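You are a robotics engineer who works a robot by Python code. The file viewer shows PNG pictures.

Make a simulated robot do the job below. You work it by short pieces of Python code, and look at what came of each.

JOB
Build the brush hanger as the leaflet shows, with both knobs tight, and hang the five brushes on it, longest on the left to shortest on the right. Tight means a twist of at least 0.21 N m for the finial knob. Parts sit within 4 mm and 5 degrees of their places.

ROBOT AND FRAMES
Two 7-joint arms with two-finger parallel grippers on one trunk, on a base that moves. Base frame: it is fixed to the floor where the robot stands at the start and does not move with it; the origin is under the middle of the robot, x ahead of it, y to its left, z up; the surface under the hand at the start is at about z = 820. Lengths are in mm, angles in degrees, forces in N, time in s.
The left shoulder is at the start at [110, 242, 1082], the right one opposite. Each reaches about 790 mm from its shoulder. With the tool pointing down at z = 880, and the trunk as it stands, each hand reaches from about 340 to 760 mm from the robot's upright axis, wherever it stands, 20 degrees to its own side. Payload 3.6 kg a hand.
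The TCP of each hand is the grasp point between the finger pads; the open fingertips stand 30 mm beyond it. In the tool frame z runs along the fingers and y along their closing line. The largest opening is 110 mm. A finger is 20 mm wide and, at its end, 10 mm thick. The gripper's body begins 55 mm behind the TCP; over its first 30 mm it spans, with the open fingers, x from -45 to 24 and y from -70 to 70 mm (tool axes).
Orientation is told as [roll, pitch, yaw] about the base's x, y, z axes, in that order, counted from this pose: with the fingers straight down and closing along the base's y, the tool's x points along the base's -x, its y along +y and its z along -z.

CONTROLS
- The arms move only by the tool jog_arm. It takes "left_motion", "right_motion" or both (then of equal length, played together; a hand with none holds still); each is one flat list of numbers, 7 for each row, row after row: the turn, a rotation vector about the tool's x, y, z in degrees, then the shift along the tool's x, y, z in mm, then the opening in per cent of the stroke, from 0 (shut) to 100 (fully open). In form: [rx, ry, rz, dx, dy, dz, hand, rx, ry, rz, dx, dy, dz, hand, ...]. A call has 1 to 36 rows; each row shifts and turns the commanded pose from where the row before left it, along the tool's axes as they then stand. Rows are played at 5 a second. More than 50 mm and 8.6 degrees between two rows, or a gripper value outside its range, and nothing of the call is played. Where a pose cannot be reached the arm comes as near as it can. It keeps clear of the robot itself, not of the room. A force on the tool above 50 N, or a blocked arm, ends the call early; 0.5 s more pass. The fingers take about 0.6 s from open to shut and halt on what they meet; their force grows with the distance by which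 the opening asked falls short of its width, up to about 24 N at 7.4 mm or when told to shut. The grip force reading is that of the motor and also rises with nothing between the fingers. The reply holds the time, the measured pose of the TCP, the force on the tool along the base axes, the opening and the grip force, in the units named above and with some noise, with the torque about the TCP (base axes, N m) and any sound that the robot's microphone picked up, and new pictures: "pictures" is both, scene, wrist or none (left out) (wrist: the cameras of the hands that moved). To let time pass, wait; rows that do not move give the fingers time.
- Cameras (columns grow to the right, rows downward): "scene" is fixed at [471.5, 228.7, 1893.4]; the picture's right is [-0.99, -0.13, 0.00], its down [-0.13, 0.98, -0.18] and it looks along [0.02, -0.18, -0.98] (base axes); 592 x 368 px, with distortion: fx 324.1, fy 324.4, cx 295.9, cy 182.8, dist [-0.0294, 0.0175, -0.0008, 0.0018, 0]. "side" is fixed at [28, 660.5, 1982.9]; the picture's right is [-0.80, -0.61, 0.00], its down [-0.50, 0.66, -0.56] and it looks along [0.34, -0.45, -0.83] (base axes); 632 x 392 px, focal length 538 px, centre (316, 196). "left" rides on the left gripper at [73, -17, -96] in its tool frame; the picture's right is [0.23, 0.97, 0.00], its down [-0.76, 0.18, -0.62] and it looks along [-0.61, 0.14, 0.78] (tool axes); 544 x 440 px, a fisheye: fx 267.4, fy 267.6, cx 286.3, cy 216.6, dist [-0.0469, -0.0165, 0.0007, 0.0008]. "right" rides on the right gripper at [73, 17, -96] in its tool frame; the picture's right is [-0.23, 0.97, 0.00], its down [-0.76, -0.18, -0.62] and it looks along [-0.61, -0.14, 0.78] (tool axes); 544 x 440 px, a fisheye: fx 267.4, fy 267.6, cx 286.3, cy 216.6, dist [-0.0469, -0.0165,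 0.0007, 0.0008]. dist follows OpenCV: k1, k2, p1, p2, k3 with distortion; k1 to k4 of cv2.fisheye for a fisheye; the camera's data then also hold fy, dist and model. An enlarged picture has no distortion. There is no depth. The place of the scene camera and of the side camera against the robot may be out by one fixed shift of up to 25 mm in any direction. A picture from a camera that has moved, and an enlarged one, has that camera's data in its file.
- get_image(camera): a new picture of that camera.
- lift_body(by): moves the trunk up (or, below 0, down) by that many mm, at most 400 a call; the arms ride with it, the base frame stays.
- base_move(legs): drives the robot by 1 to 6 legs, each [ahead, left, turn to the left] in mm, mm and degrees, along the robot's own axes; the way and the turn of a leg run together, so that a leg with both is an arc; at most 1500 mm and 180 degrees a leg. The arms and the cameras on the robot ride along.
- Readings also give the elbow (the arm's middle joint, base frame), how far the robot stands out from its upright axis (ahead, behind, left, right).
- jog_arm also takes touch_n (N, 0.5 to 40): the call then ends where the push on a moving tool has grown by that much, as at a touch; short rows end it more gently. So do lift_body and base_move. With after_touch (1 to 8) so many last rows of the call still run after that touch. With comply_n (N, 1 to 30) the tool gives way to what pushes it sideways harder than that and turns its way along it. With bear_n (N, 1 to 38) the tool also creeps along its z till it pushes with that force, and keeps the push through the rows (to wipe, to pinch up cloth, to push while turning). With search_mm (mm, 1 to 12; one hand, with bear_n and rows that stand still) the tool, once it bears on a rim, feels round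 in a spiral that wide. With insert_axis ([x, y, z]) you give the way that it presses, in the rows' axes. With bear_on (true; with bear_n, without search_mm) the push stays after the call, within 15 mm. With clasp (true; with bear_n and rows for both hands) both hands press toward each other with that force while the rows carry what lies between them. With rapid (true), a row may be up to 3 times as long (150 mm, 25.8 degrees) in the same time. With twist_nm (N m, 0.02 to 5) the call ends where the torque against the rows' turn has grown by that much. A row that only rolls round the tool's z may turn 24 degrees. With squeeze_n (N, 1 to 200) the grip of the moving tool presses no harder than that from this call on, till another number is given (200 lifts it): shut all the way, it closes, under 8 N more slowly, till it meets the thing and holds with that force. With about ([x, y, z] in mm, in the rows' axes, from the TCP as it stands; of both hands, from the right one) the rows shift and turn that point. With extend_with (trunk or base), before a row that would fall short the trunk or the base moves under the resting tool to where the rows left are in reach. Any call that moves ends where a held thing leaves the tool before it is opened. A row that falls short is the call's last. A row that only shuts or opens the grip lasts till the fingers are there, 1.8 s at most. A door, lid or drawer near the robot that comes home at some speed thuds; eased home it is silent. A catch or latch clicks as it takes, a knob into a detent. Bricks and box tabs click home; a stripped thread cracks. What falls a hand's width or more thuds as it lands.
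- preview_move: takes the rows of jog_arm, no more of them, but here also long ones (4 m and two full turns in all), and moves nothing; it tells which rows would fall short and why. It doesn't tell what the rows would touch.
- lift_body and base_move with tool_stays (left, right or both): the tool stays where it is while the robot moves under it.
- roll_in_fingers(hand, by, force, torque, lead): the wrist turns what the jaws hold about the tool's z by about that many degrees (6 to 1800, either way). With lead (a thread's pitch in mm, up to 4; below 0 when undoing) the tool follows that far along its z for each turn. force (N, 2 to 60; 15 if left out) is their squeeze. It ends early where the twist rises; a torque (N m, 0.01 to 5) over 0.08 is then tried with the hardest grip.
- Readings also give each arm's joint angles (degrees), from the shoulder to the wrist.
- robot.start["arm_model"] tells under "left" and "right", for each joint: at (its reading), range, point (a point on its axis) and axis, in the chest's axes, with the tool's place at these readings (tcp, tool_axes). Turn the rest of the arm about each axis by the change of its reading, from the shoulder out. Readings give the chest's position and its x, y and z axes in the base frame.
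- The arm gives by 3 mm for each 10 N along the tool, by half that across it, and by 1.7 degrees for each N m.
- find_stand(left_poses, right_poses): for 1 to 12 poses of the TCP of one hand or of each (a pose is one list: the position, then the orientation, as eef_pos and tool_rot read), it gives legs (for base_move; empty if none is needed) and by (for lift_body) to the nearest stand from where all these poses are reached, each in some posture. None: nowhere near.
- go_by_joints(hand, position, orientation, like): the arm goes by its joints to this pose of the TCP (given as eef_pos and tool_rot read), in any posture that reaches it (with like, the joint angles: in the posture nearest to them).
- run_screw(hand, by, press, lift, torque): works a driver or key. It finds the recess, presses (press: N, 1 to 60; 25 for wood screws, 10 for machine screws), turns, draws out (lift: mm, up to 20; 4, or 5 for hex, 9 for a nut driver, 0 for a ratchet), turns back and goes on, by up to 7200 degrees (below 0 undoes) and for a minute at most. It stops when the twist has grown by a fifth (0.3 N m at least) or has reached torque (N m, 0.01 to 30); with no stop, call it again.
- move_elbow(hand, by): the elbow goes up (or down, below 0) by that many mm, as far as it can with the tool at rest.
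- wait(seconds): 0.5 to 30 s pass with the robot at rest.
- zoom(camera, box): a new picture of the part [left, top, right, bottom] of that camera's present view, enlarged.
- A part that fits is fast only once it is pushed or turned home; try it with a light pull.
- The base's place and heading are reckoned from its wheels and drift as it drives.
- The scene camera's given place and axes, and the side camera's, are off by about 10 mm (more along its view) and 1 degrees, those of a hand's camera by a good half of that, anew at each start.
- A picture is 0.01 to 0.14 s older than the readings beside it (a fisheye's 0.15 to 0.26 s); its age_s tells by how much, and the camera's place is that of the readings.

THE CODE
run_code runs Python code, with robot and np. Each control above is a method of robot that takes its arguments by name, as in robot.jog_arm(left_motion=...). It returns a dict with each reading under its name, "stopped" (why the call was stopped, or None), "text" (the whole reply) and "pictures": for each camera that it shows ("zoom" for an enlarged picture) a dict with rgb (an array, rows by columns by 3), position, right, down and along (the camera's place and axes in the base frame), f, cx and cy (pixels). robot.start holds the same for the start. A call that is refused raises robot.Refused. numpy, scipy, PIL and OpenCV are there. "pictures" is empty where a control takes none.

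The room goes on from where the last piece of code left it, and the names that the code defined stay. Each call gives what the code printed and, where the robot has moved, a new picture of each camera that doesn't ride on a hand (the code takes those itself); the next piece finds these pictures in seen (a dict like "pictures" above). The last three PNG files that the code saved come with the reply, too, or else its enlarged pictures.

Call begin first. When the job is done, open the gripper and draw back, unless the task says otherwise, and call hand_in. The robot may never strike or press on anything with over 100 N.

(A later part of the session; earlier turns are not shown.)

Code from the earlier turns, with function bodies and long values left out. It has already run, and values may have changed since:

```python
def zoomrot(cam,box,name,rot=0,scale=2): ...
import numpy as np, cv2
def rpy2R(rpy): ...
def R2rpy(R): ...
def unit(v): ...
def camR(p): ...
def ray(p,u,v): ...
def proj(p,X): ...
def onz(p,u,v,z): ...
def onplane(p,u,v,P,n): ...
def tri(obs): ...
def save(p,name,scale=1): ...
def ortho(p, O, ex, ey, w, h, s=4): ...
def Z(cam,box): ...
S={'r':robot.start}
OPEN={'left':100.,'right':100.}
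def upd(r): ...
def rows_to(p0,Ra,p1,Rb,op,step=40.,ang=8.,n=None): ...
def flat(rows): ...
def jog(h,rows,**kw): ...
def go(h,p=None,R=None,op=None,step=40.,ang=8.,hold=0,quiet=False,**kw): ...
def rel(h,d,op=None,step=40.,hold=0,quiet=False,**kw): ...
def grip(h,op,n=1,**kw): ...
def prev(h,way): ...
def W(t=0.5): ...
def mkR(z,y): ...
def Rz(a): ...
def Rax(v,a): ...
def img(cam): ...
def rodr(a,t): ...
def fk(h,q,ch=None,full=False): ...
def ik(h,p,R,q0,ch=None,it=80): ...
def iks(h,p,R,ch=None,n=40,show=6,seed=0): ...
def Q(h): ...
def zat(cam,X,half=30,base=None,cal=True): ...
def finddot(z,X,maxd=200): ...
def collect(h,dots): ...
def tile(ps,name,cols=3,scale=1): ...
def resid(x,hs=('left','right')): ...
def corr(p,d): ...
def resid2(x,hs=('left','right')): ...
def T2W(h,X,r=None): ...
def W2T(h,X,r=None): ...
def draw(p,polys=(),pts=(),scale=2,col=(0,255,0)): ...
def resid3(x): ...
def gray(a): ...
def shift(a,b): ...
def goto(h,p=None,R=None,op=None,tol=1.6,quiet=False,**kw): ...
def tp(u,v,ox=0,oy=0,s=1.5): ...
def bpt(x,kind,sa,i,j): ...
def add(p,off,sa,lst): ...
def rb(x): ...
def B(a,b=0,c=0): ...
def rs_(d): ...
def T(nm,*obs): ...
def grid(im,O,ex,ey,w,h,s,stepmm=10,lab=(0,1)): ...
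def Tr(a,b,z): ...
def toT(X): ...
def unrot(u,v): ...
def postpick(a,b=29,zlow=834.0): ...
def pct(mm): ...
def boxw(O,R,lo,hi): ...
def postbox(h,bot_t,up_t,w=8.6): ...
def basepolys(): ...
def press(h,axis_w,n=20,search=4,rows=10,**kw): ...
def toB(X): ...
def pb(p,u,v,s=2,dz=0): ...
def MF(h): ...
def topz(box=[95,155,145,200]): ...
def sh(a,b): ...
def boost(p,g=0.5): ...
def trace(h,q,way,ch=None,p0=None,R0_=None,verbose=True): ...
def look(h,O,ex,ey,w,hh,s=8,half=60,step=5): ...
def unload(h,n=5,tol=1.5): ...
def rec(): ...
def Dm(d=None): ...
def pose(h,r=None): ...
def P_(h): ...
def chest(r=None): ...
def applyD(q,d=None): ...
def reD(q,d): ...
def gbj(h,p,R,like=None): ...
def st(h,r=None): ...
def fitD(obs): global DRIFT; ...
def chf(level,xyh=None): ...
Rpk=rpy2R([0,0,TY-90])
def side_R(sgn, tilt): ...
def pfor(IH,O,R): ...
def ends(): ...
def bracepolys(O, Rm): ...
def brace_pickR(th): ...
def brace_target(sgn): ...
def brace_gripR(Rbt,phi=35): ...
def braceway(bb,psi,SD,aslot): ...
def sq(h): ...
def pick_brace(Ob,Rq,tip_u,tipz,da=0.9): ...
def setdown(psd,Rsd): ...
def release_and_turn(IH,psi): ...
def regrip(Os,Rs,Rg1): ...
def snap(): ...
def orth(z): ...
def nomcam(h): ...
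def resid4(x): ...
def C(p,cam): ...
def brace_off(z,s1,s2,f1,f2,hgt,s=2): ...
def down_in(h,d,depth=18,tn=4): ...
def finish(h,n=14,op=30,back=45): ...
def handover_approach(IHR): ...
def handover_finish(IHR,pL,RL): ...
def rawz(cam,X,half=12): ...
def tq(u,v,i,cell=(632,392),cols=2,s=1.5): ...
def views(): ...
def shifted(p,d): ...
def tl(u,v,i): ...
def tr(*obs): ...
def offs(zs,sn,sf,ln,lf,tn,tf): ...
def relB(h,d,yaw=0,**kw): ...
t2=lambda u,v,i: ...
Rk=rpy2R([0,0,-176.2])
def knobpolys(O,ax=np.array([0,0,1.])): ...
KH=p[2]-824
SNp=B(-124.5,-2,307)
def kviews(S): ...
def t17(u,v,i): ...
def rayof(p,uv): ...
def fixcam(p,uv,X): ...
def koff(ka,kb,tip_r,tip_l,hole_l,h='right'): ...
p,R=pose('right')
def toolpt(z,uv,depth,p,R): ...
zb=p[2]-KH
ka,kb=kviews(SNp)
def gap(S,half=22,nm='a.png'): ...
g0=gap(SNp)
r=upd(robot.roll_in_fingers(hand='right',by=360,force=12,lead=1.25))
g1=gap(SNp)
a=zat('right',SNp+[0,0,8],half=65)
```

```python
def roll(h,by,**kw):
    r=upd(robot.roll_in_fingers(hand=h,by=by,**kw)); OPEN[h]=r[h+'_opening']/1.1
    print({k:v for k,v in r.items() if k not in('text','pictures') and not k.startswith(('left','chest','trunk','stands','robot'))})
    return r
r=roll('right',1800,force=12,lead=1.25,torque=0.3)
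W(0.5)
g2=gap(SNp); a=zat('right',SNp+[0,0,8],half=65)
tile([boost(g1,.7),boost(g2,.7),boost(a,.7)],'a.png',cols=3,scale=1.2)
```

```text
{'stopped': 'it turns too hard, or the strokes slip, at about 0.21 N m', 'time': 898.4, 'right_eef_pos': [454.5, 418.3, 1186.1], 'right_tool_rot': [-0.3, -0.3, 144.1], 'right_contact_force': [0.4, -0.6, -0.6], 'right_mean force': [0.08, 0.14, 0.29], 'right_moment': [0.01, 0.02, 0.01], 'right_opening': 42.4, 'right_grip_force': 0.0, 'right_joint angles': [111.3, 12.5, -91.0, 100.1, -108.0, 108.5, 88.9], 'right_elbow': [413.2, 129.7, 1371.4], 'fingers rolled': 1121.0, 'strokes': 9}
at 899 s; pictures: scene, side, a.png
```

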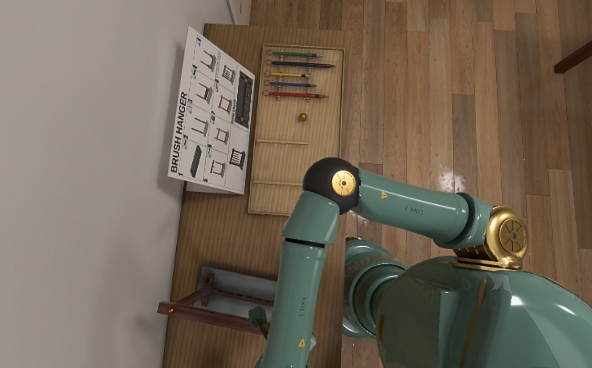

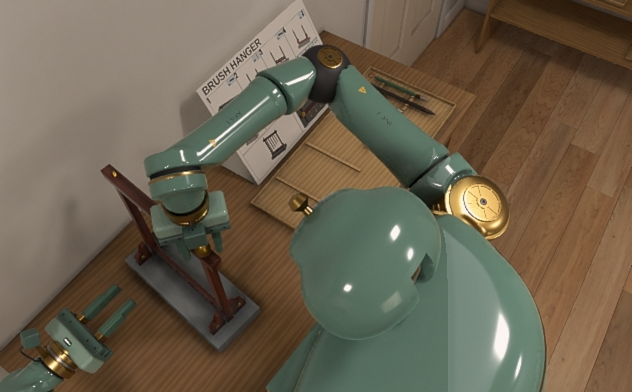

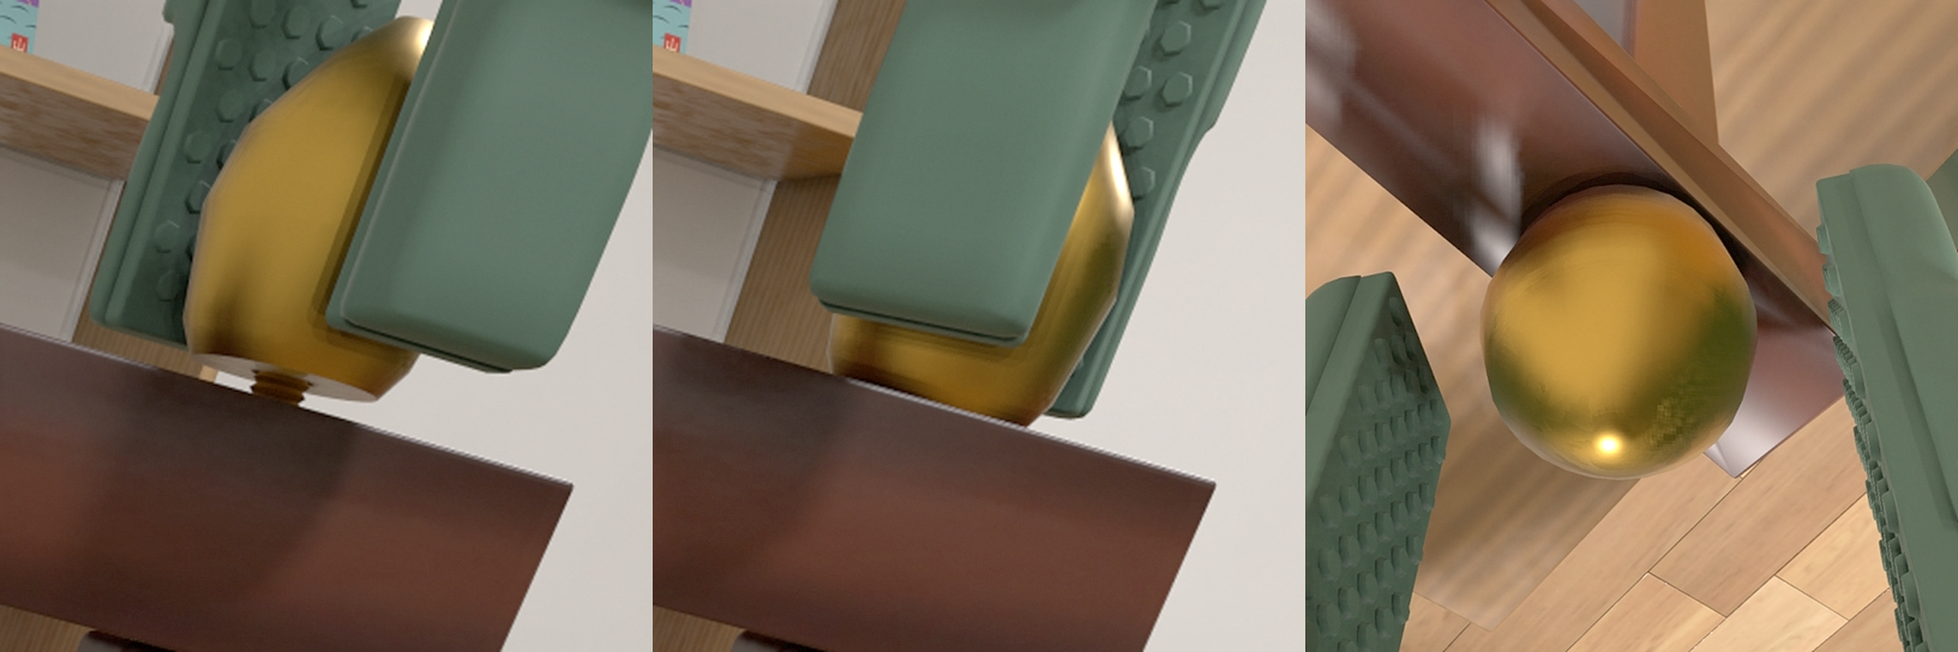

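```python
op=OPEN['right']
jog('right',[[0,0,-20,0,0,0,op]]*4+[[0,0,0,0,0,0,op]]); st('right')
def Mz(n=4):
    v=[];f=[]
    for i in range(n):
        r=upd(robot.wait(seconds=0.5)); v.append(r['right_moment']); f.append(r['right_mean force'])
    return np.mean(v,0).round(3),np.mean(f,0).round(1)
m0=Mz(6); print('free',m0)
grip('right',0,n=3,squeeze_n=200); st('right'); print('shut',Mz(4))
for i in range(8):
    jog('right',[[0,0,2,0,0,0,0],[0,0,2,0,0,0,0]])
    m=Mz(3); print(i,S['r']['right_tool_rot'][2],m)
    if abs(m[0][2]-m0[0][2])>0.30: break
```

```text
right t 900.4 pos [ 455.4  419.  1186.9] rot [  -0.6    0.3 -136.1] F [-0.7, -0.8, -0.1] M [0.01, -0.02, 0.0] open 42.4 grip 0.1 stopped: None
free (array([-0.01,  0.  ,  0.  ]), array([-0.1,  0.1, -0.1]))
right t 904.4 pos [ 455.3  419.1 1186.6] rot [  -0.6    0.2 -135.7] F [1.1, -0.2, -0.4] M [-0.02, -0.03, 0.0] open 26.1 grip 23.9 stopped: None
right t 904.4 pos [ 455.3  419.1 1186.6] rot [  -0.6    0.2 -135.7] F [1.1, -0.2, -0.4] M [-0.02, -0.03, 0.0] open 26.1 grip 23.9 stopped: None
shut (array([-0.03, -0.02,  0.01]), array([ 0.8, -0.3,  0.9]))
0 -139.7 (array([0.03, 0.  , 0.07]), array([ 0.9, -0.1,  1.6]))
1 -143.9 (array([0.02, 0.01, 0.1 ]), array([ 0.7, -0. , -0. ]))
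2 -147.9 (array([ 0.09, -0.01,  0.12]), array([1.2, 0.4, 1.6]))
3 -151.7 (array([-0.  , -0.02,  0.13]), array([ 0.8,  0.4, -0.2]))
4 -155.7 (array([ 0.07, -0.04,  0.14]), array([1. , 0.6, 1.6]))
5 -159.7 (array([-0.01,  0.01,  0.12]), array([0.3, 0.3, 0. ]))
6 -163.7 (array([-0.02, -0.03,  0.13]), array([0.9, 0. , 1.5]))
7 -167.6 (array([ 0.01, -0.04,  0.16]), array([1.1, 0.2, 1.7]))
at 924 s; pictures: scene, side
```

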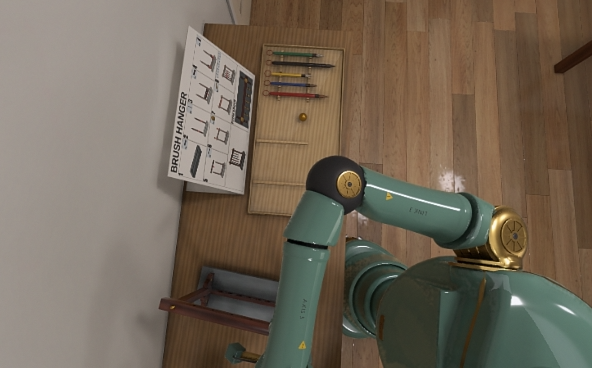

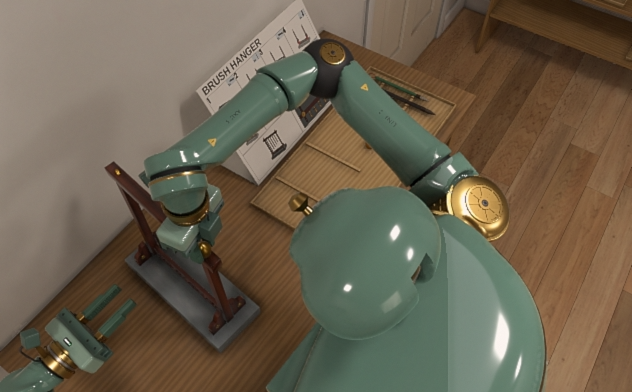

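```python
print('now',Mz(3))
r=jog('right',[[0,0,4,0,0,0,0]]*15,twist_nm=0.17); st('right')
print({k:v for k,v in r.items() if k not in('text','pictures') and not k.startswith(('left','chest','trunk','stands','robot'))})
for i in range(4): print(Mz(1))
g2=gap(SNp); a=zat('right',SNp+[0,0,8],half=65)
tile([boost(g2,.7),boost(a,.7)],'a.png',cols=2,scale=1.5)
```

```text
now (array([ 0.03, -0.01,  0.09]), array([1. , 0.1, 1.5]))
right t 926.4 pos [ 455.   418.8 1183.8] rot [  -0.6   -0.  -170.6] F [1.1, -1.0, 0.9] M [0.0, -0.02, -0.05] open 26.0 grip 23.8 stopped: stopped in row 3 (right hand): the torque grew by the amount asked; the commanded pose is now the measured one
{'stopped': 'stopped in row 3 (right hand): the torque grew by the amount asked; the commanded pose is now the measured one', 'time': 926.4, 'right_eef_pos': [454.2, 418.3, 1183.8], 'right_tool_rot': [-0.6, 0.0, -170.6], 'right_contact_force': [1.1, -1.0, 0.9], 'right_moment': [0.0, -0.02, -0.05], 'right_opening': 26.0, 'right_grip_force': 23.8, 'right_joint angles': [114.2, 12.3, -94.3, 100.2, -103.7, 104.3, 44.9], 'right_elbow': [409.9, 129.5, 1384.9], "right joints allow a turn about the tool's z of": [130.0, -210.0], 'stopped in row 3 (right hand)': 'the torque grew by the amount asked; the commanded pose is now the measured one'}
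(array([ 0.  ,  0.01, -0.07]), array([ 0.8, -0.6,  1.2]))
(array([-0.05,  0.02, -0.05]), array([0.4, 0.4, 1.4]))
(array([ 0.  , -0.04, -0.06]), array([ 0.6, -0.3,  1.6]))
(array([ 0.01, -0.02, -0.04]), array([ 0.6, -0.3,  1.2]))
at 928 s; pictures: scene, side, a.png
```

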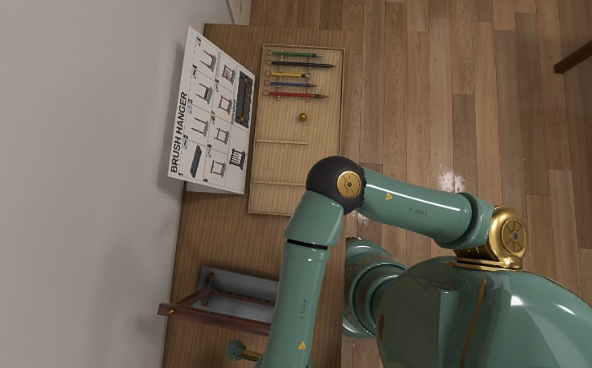

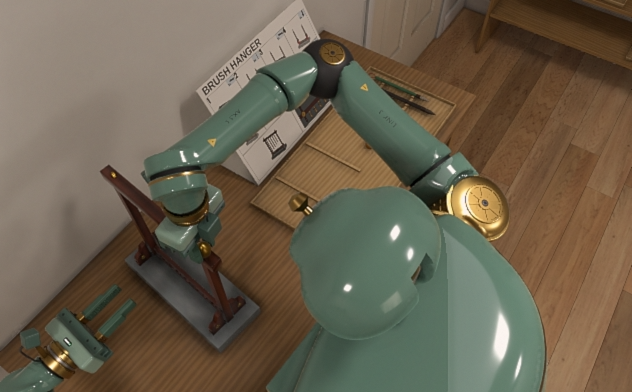

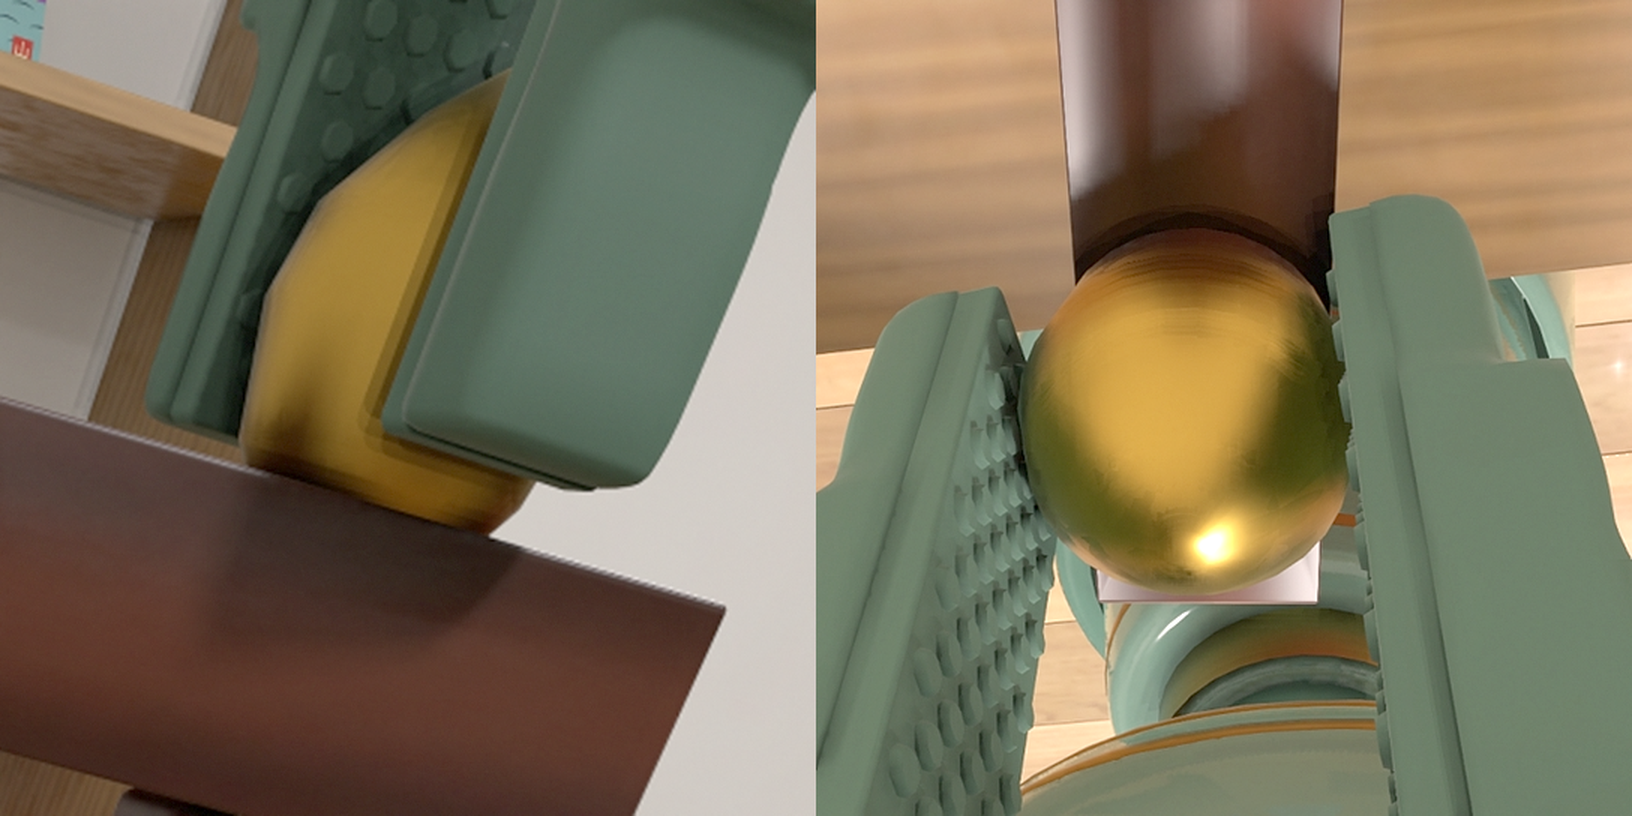

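```python
print('now',Mz(4))
y0=S['r']['right_tool_rot'][2]
r=jog('right',[[0,0,2,0,0,0,0]]*20,twist_nm=0.33); st('right'); print(y0, r.get('sound'))
print([l for l in r['text'].split('\n') if 'sound' in l or 'heard' in l or 'micro' in l])
for i in range(2): print(Mz(1))
```

```text
now (array([-0.03,  0.  , -0.05]), array([ 0.7, -0. ,  1.4]))
right t 933.5 pos [ 454.6  418.9 1185.6] rot [ -0.6   0.3 174.3] F [0.7, -0.4, 2.0] M [0.09, -0.03, 0.0] open 26.0 grip 24.3 stopped: stopped in row 10 (right hand): the torque grew by the amount asked; the commanded pose is now the measured one
-170.5 None
[]
(array([-0.02, -0.04,  0.  ]), array([ 0.8, -0.2,  1.6]))
(array([ 0.  , -0.05,  0.  ]), array([ 0.5, -0.4,  1.6]))
at 935 s; pictures: scene, side
```

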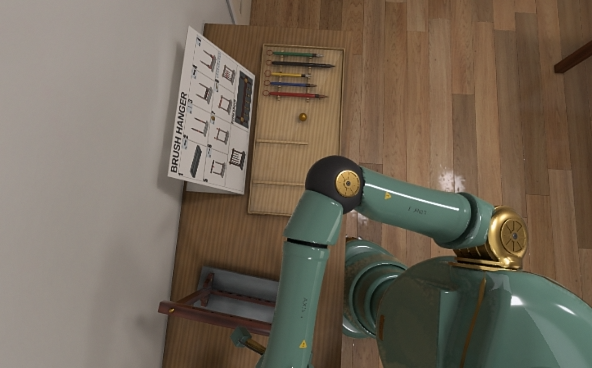

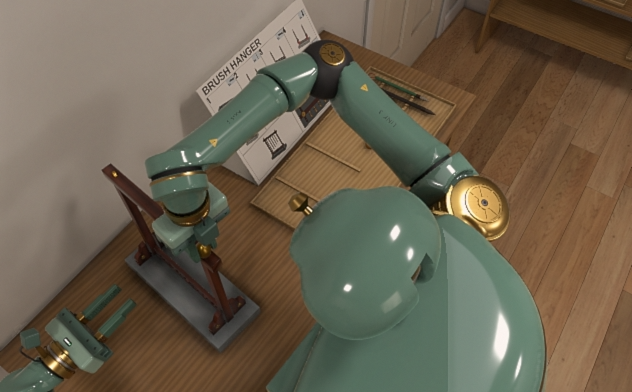

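```python
print('now',Mz(4))
y0=S['r']['right_tool_rot'][2]
r=jog('right',[[0,0,2,0,0,0,0]]*15,twist_nm=0.30); st('right'); print(y0)
print(r['text'][-400:])
for i in range(2): print(Mz(1))
```

```text
now (array([ 0.01, -0.01,  0.01]), array([ 0.6, -0.1,  1.3]))
right t 937.5 pos [ 454.9  419.4 1185.6] rot [ -0.7   0.3 171.9] F [0.2, -0.1, 2.2] M [0.05, 0.01, -0.03] open 26.0 grip 23.2 stopped: stopped in row 3 (right hand): the torque grew by the amount asked; the commanded pose is now the measured one
174.3
t the tool's z of: [140.0, -230.0]
trunk travel left (down, up): [-394.0, 369.0]
robot x, y, heading: [63.4, 408.0, 0.3]
stands out: [555.0, 318.0, 492.0, 332.0]
chest position: [95.9, 408.3, 1280.9]
chest axes: [[0.997, 0.0072, -0.0767], [-0.0072, 1.0, -0.0001], [0.0767, 0.0007, 0.9971]]
stopped in row 3 (right hand): the torque grew by the amount asked; the commanded pose is now the measured one
(array([ 0.04, -0.03, -0.02]), array([0.2, 0.2, 1.2]))
(array([ 0.03, -0.06,  0.  ]), array([ 0.6, -0. ,  1.6]))
at 939 s; pictures: scene, side
```

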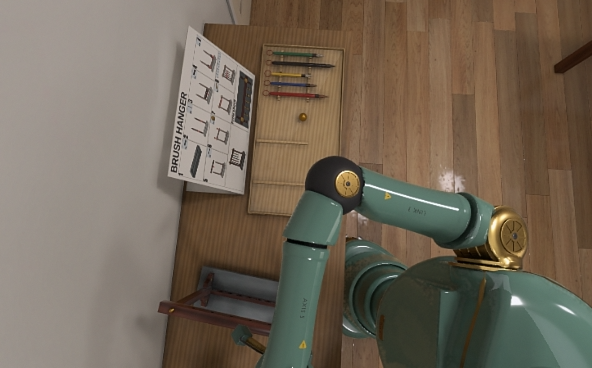

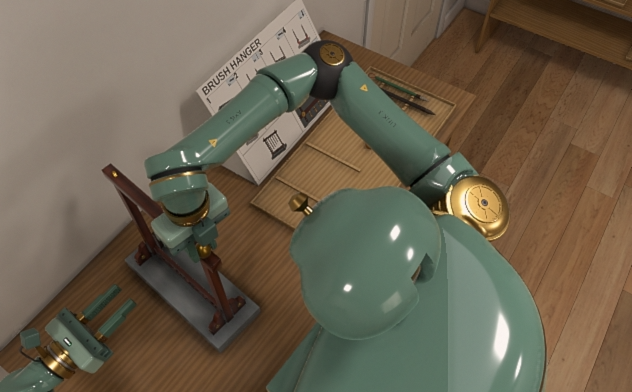

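```python
grip('right',pct(44),n=3); rel('right',[0,0,70],step=20)
goto('right',[460,220,1260],rpy2R([0,0,-140]),quiet=True)
goto('right',[480,20,1100],Rpk,quiet=True)
K2=np.array([489.0,-188.5,837])
goto('right',[K2[0],K2[1],895],Rpk,op=pct(42)); W(0.5); st('right'); print(Q('right'))
p,R=pose('right')
zk6=zat('right',K2,half=70)
im=draw(zk6,polys=knobpolys(np.array([p[0],p[1],824.])),scale=2)
save(im,'a.png')
```

```text
right t 939.5 pos [ 455.1  418.8 1184.5] rot [ -0.6   0.2 171.9] F [-0.2, 0.8, -0.5] M [0.01, 0.0, 0.0] open 44.3 grip 0.2 stopped: None
right t 940.8 pos [ 454.3  420.6 1255.5] rot [ -0.6   0.2 171.9] F [-0.2, 0.9, -0.3] M [0.04, 0.01, -0.02] open 44.3 grip 0.0 stopped: None
right t 949.9 pos [ 488.8 -189.5  896.2] rot [  0.   -0.2 -86.2] F [0.8, -0.4, -0.2] M [0.01, 0.01, -0.01] open 42.0 grip 0.1 stopped: None
right t 950.4 pos [ 489.  -189.4  896.3] rot [  0.   -0.1 -86.2] F [0.2, 0.2, -0.1] M [0.01, -0.04, -0.01] open 42.0 grip 0.0 stopped: None
[  85.1   67.8 -119.7   60.3  -89.8   64.9 -123.1]
at 950 s; pictures: scene, side, a.png
```

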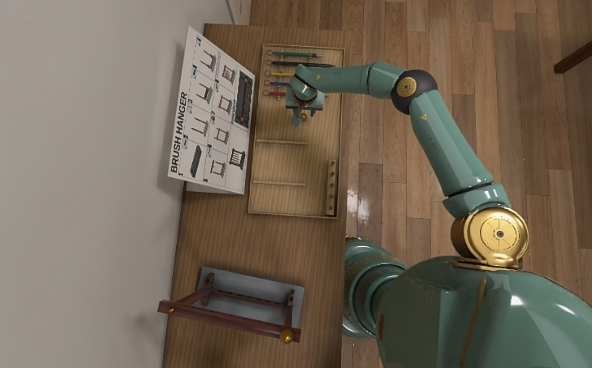

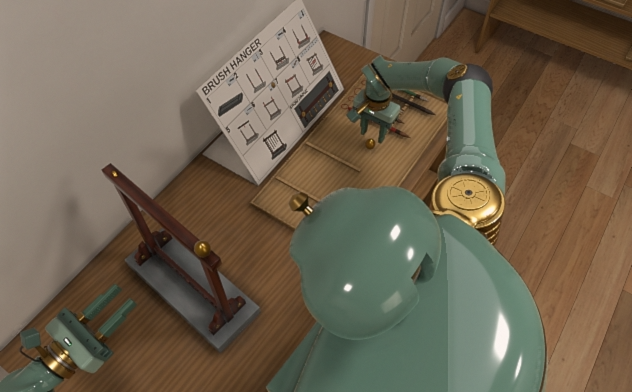

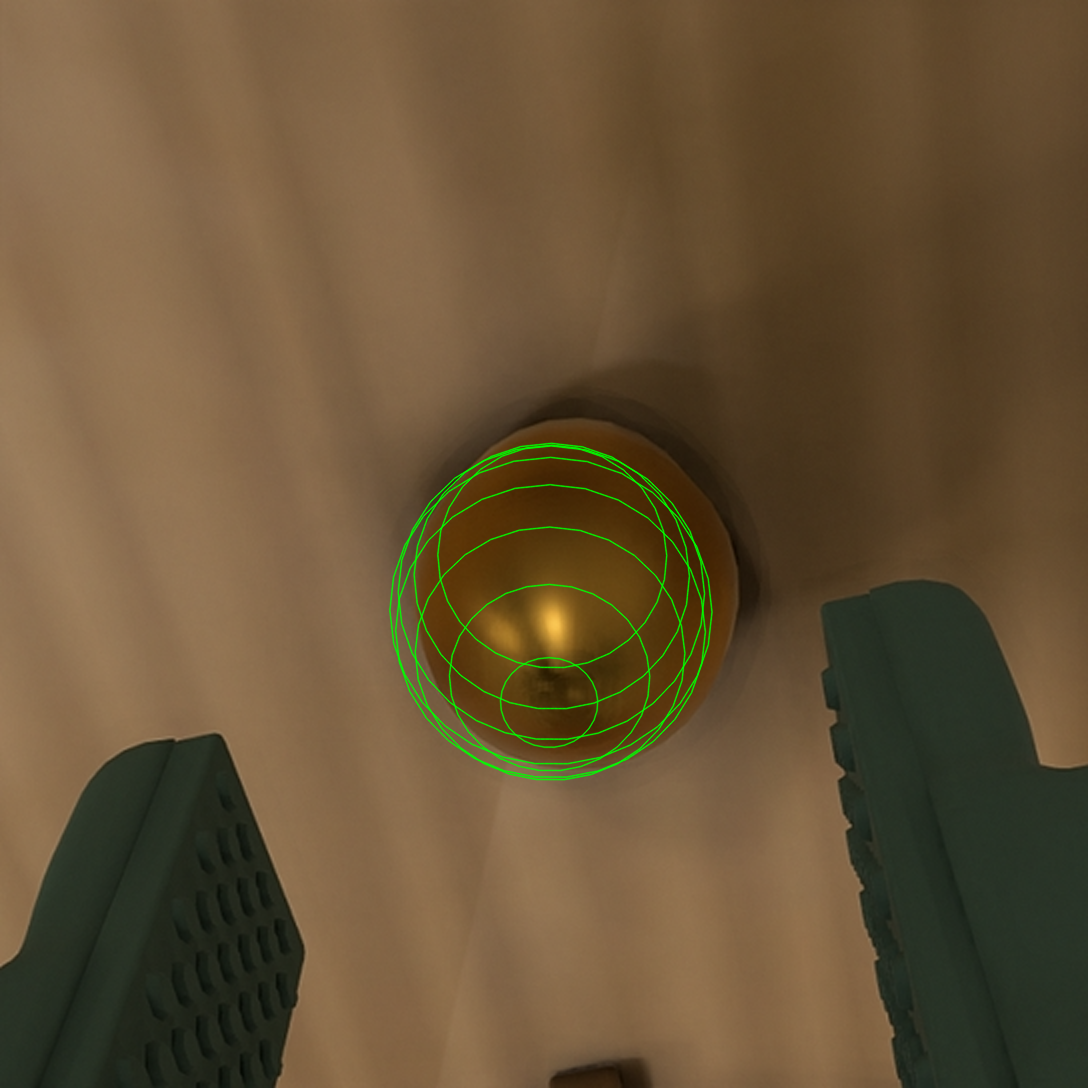

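```python
d=onz(zk6,(551+27)/2,(611-24)/2,837)-onz(zk6,551/2,611/2,837); print(d)
rel('right',[d[0],d[1],-10],step=10)
p,_=pose('right')
r=rel('right',[0,0,857.5-p[2]],step=7,touch_n=4); W(0.5); st('right')
p,_=pose('right')
zk6=zat('right',K2,half=70)
im=draw(zk6,polys=knobpolys(np.array([p[0],p[1],824.])),scale=2)
save(im,'a.png')
```

```text
[2.59 1.73 0.  ]
right t 951.1 pos [ 491.9 -186.9  885.8] rot [  0.   -0.1 -86.3] F [0.4, -0.2, 0.7] M [0.0, -0.02, 0.0] open 42.0 grip 0.1 stopped: None
right t 952.7 pos [ 492.3 -186.1  856.7] rot [  0.   -0.1 -86.3] F [-0.1, -0.9, 0.8] M [-0.02, 0.02, 0.01] open 42.0 grip 0.1 stopped: None
right t 953.2 pos [ 492.3 -186.1  856.8] rot [  0.   -0.1 -86.2] F [0.4, 0.6, -0.5] M [-0.01, 0.01, -0.03] open 42.0 grip 0.0 stopped: None
at 953 s; pictures: scene, side, a.png
```

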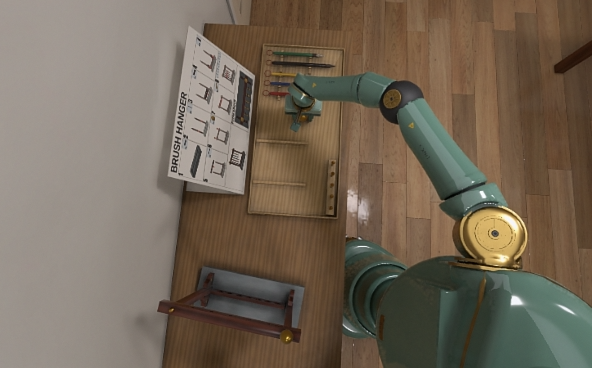

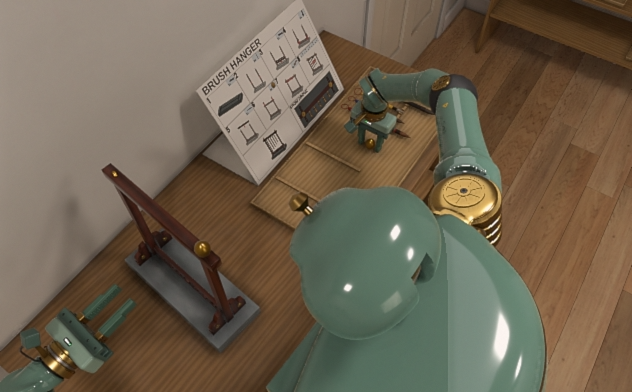

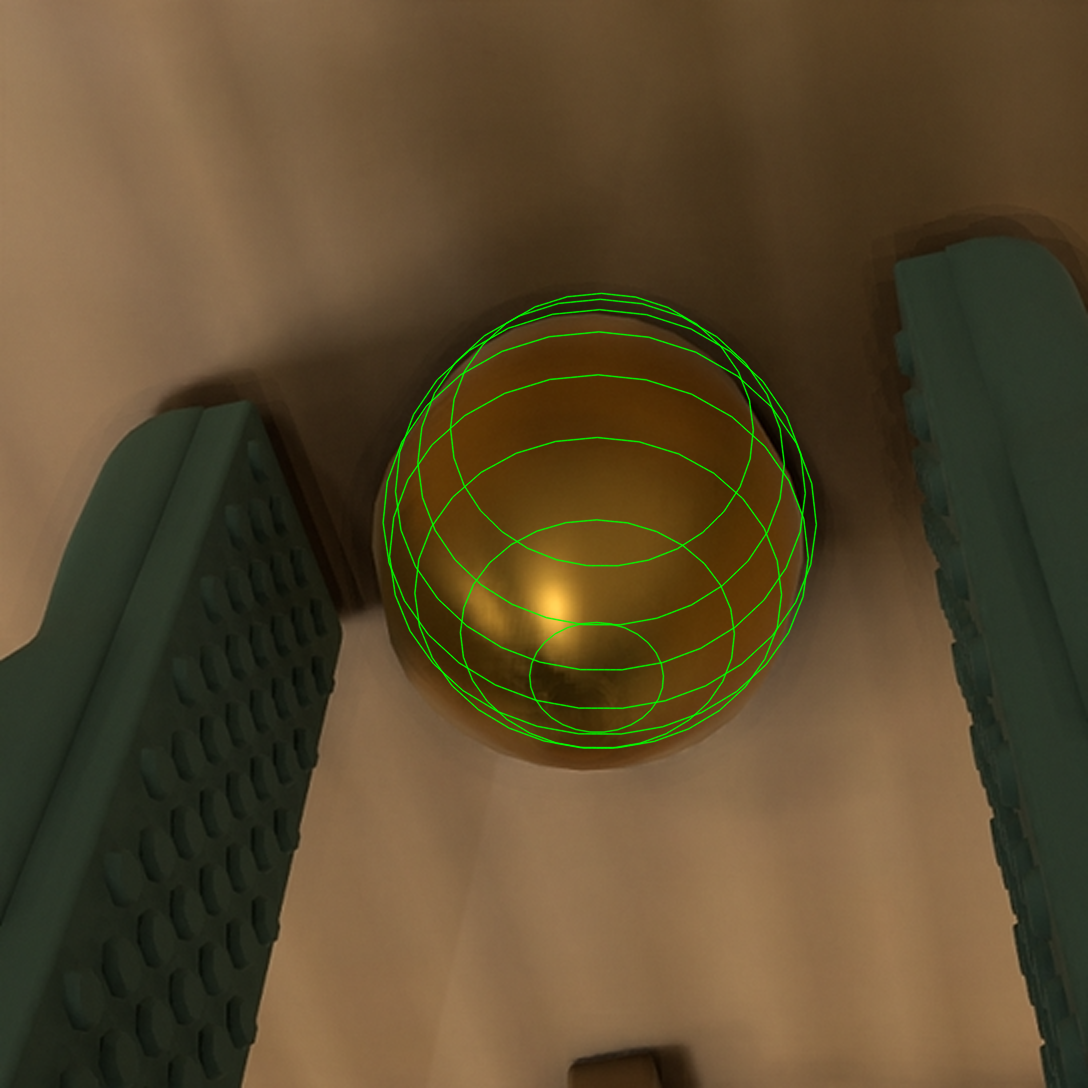

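```python
d=onz(zk6,(600-11)/2,(523+16)/2,837)-onz(zk6,600/2,523/2,837); print(d)
rel('right',[d[0],d[1],0.5]); W(0.5)
grip('right',0,n=2,squeeze_n=7); W(0.5)
grip('right',0,n=2,squeeze_n=200); W(0.5); st('right')
p,R=pose('right'); KH=p[2]-824
rel('right',[0,0,25],step=10); rel('right',[0,0,80],step=30); W(0.5); st('right')
p,R=pose('right')
zk6=zat('right',p+R[:,2]*20,half=70)
im=draw(zk6,polys=knobpolys(p+R[:,2]*KH),scale=2)
save(im,'a.png'); print(KH)
goto('right',[480,20,1100],Rpk,quiet=True); goto('right',[500,200,1260],Rk); print(Q('right'))
SFp=B(125.5,-2,308)
for xyh in ([95,560,0],[95,520,0],[80,450,20]):
    ch=chf(194,xyh); print(xyh)
    iks('right',SFp+[0,0,60],Rk,ch=ch,n=15,show=2); iks('right',SFp+[0,0,23],Rk,ch=ch,n=15,show=2)
    iks('left',B(40,160,200),side_R(-1,-12),ch=ch,n=15,show=2)
```

```text
[-0.88 -1.04  0.  ]
right t 953.7 pos [ 490.  -187.   857.8] rot [  0.   -0.1 -86.2] F [0.2, 0.3, -0.4] M [-0.03, 0.0, 0.0] open 42.0 grip 0.0 stopped: None
right t 955.8 pos [ 491.7 -186.7  858.2] rot [  0.   -0.1 -86.3] F [0.5, -0.4, 2.4] M [0.04, -0.02, 0.02] open 26.8 grip 5.2 stopped: None
right t 957.0 pos [ 491.7 -186.7  858.2] rot [ -0.1  -0.1 -86.3] F [-0.2, -0.2, 1.2] M [0.01, 0.01, 0.02] open 26.3 grip 22.4 stopped: None
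right t 957.5 pos [ 491.7 -186.7  858.2] rot [ -0.1  -0.1 -86.3] F [-0.8, -0.1, 2.3] M [0.03, 0.04, 0.01] open 26.3 grip 22.5 stopped: None
right t 958.7 pos [ 490.9 -188.4  883.3] rot [ -0.1  -0.1 -86.3] F [-0.7, -0.5, -0.9] M [0.0, -0.04, -0.02] open 26.3 grip 22.2 stopped: None
right t 959.7 pos [ 490.  -187.1  965.2] rot [ -0.1  -0.1 -86.3] F [-0.5, -0.3, -0.7] M [0.0, 0.0, 0.02] open 26.3 grip 22.5 stopped: None
right t 960.2 pos [ 490.  -187.4  964.7] rot [ -0.1  -0.1 -86.3] F [0.4, -0.4, -0.6] M [-0.03, -0.02, -0.01] open 26.3 grip 22.7 stopped: None
34.200000000000045
right t 967.2 pos [ 498.6  200.  1260.9] rot [   0.1   -0.1 -176.2] F [-1.0, -0.8, -1.6] M [0.04, -0.02, 0.0] open 26.3 grip 22.9 stopped: None
[ 124.8   44.4  -97.9  103.  -107.9  121.9   13.5]
[95, 560, 0]
  margin 23 [ 104.   11.  -80.   41. -141.  133.  -22.] elbow [ 450.  286. 1338.]
  margin 23 [ 100.   10.  -67.   41.  130. -141. -100.] elbow [ 453.  291. 1322.]
  margin 25 [  94.   12.  -64.   46.  124. -139.  -99.] elbow [ 455.  282. 1292.]
  margin 22 [ 100.   13.  -78.   46. -142.  129.  -18.] elbow [ 452.  274. 1313.]
  margin 27 [  66.   19.  -90.   51.  -14.   80. -145.] elbow [ 412.  878. 1135.]
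  margin 24 [  43.    1.  -14.   51. -100.  101. -124.] elbow [ 359.  799. 1051.]
[95, 520, 0]
  margin 27 [ 106.    5.  -83.   35. -137.  130.  -20.] elbow [ 451.  281. 1343.]
  margin 26 [ 102.    4.  -70.   35.  129. -138. -101.] elbow [ 453.  285. 1329.]
  margin 28 [  96.    6.  -66.   41.  124. -136. -100.] elbow [ 456.  273. 1300.]
  margin 25 [ 101.    7.  -80.   41. -139.  127.  -15.] elbow [ 455.  267. 1318.]
  margin 27 [  42.    4.  -11.   52. -101.  106. -126.] elbow [ 356.  779. 1049.]
  margin 27 [  42.    4.  -11.   52. -102.  107. -126.] elbow [ 356.  779. 1049.]
[80, 450, 20]
  margin 22 [ 104.   33.  -80.   65.  142. -136.  -80.] elbow [ 515.  199. 1328.]
  margin 17 [ 115.   32. -103.   65.  147. -118.  -93.] elbow [ 504.  196. 1373.]
  margin 23 [ 110.   34. -100.   68.  141. -115.  -93.] elbow [ 510.  189. 1348.]
  margin 23 [ 111.   34. -101.   68.  141. -115.  -93.] elbow [ 510.  189. 1350.]
  none
at 967 s; pictures: scene, side, a.png
```

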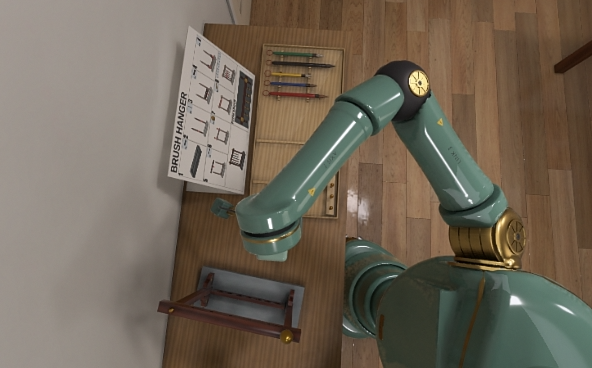

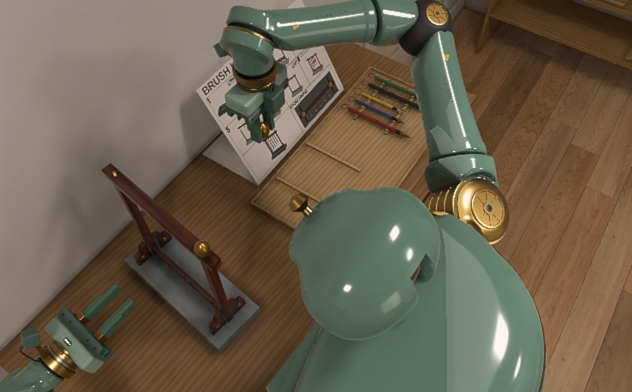

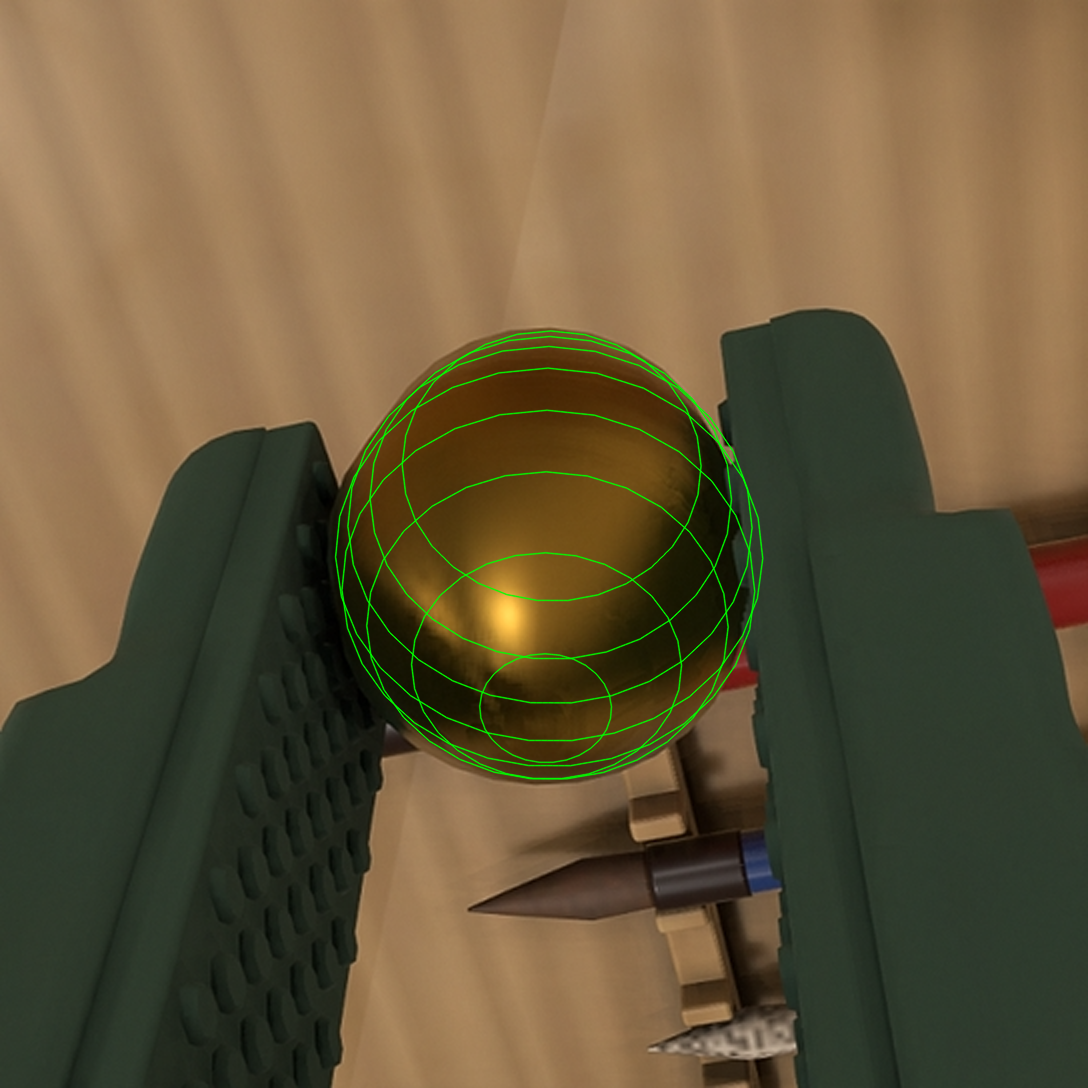

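```python
sc=C(robot.get_image(camera='scene')['pictures']['scene'],'scene')
print([onz(sc,u,v,821).round(0) for u,v in [(164,366),(172,300),(180,235)]])
goto('left',B(-40,200,260),side_R(-1,5),quiet=True)
goto('right',[480,160,1270],Rk,quiet=True)
r=upd(robot.base_move(legs=[[30,150,0]])); print(r['stopped'], r['robot x, y, heading']); st('right'); st('left')
```

```text
[array([807., 646., 821.]), array([820., 456., 821.]), array([833., 256., 821.])]
stopped in leg 1: the robot was blocked (the scanner: something stands in the base's way); the commanded pose is now the measured one [91.2, 522.9, 0.2]
right t 977.6 pos [ 503.8  281.  1268.4] rot [  -0.1   -0.1 -176.6] F [1.0, 0.4, -0.8] M [-0.04, 0.02, 0.01] open 26.2 grip 22.1 stopped: stopped in leg 1: the robot was blocked (the scanner: something stands in the base's way); the commanded pose is now the measured one
    stops so far: 1
left t 977.6 pos [ 578.   732.6 1113.3] rot [ 2.4 84.9 88.3] F [0.0, 0.2, -0.3] M [0.02, 0.01, 0.0] open 32.3 grip 0.1 stopped: stopped in leg 1: the robot was blocked (the scanner: something stands in the base's way); the commanded pose is now the measured one
    stops so far: 1
at 978 s; pictures: scene, side
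```

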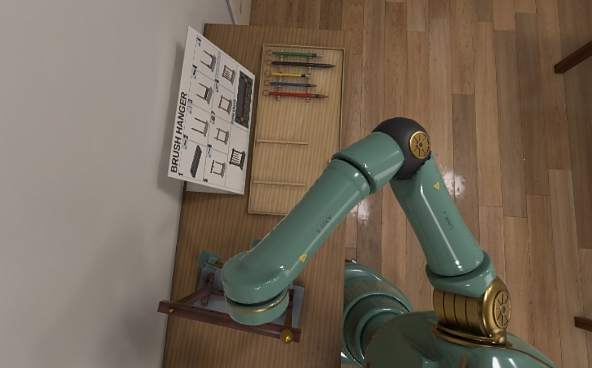

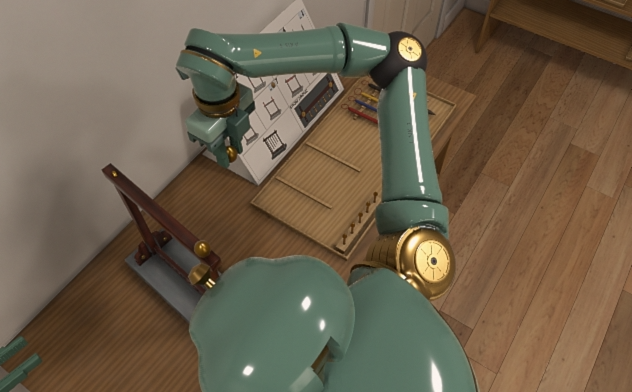

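```python
Rf=rpy2R([0,0,8])
q=trace('right',Q('right'),[(np.array([540,300,1268]),rpy2R([0,0,95])),(np.array([600,340,1260]),Rf),(SFp+[0,0,90],Rf),(SFp+[0,0,25],Rf)])
goto('right',[540,300,1268],rpy2R([0,0,95]),quiet=True); goto('right',[600,340,1260],Rf); print(Q('right'))
goto('right',SFp+[0,0,85],Rf); print(Q('right'),S['r']['stands out'])
goto('left',B(55,160,195),side_R(-1,-15)); print(Q('left'))
goto('right',SFp+[0,0,KH+25],Rf); W(0.5); st('right')
ka,kb=kviews(SFp)
```

```text
[ 540  300 1268] [ 120.   45.  -92.   98. -116.  130.   93.] 0.1 elbow [ 359.   88. 1382.]
    [ 600  340 1260] [ 110.   33.  -82.   81. -132.  138.  171.] 0.1 elbow [ 408.  144. 1356.]
    [ 705.  400. 1251.] [ 110.    2.  -90.   25. -132.  132.  148.] 0.0 elbow [ 441.  310. 1365.]
    [ 705.  400. 1186.] [ 103.    8.  -85.   40. -133.  124.  161.] 0.0 elbow [ 450.  273. 1325.]
right t 983.3 pos [ 600.4  339.2 1260.3] rot [-0.1 -0.1  8. ] F [0.5, -0.6, -1.0] M [0.0, -0.05, -0.03] open 26.2 grip 22.6 stopped: None
    stops so far: 1
[ 110.4   33.2  -82.6   81.9 -130.8  137.5  171.5]
right t 986.6 pos [ 704.5  400.2 1246.9] rot [ 0.1 -0.1  7.5] F [0.3, -0.3, -0.8] M [-0.02, 0.01, 0.03] open 26.2 grip 21.9 stopped: None
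    stops so far: 1
[ 110.1    3.7  -89.6   29.7 -131.2  131.3  151.7] [664.0, 327.0, 534.0, 303.0]
left t 990.0 pos [ 645.7  565.7 1047.5] rot [-178.6   74.6  -92. ] F [1.3, 0.2, 0.3] M [0.0, 0.0, -0.02] open 32.3 grip 0.1 stopped: None
    stops so far: 1
[  54.3   10.1  -46.5   35.7  -61.    98.5 -138.4]
right t 991.0 pos [ 705.7  400.2 1219.4] rot [ 0.1 -0.1  8.3] F [-0.2, -0.7, 0.0] M [-0.04, 0.02, 0.01] open 26.2 grip 22.7 stopped: None
    stops so far: 1
right t 991.5 pos [ 705.7  400.1 1219.6] rot [ 0.1 -0.1  8.2] F [0.4, 0.6, -1.3] M [-0.01, -0.02, -0.04] open 26.2 grip 22.6 stopped: None
    stops so far: 1
at 991 s; pictures: scene, side, a.png
```

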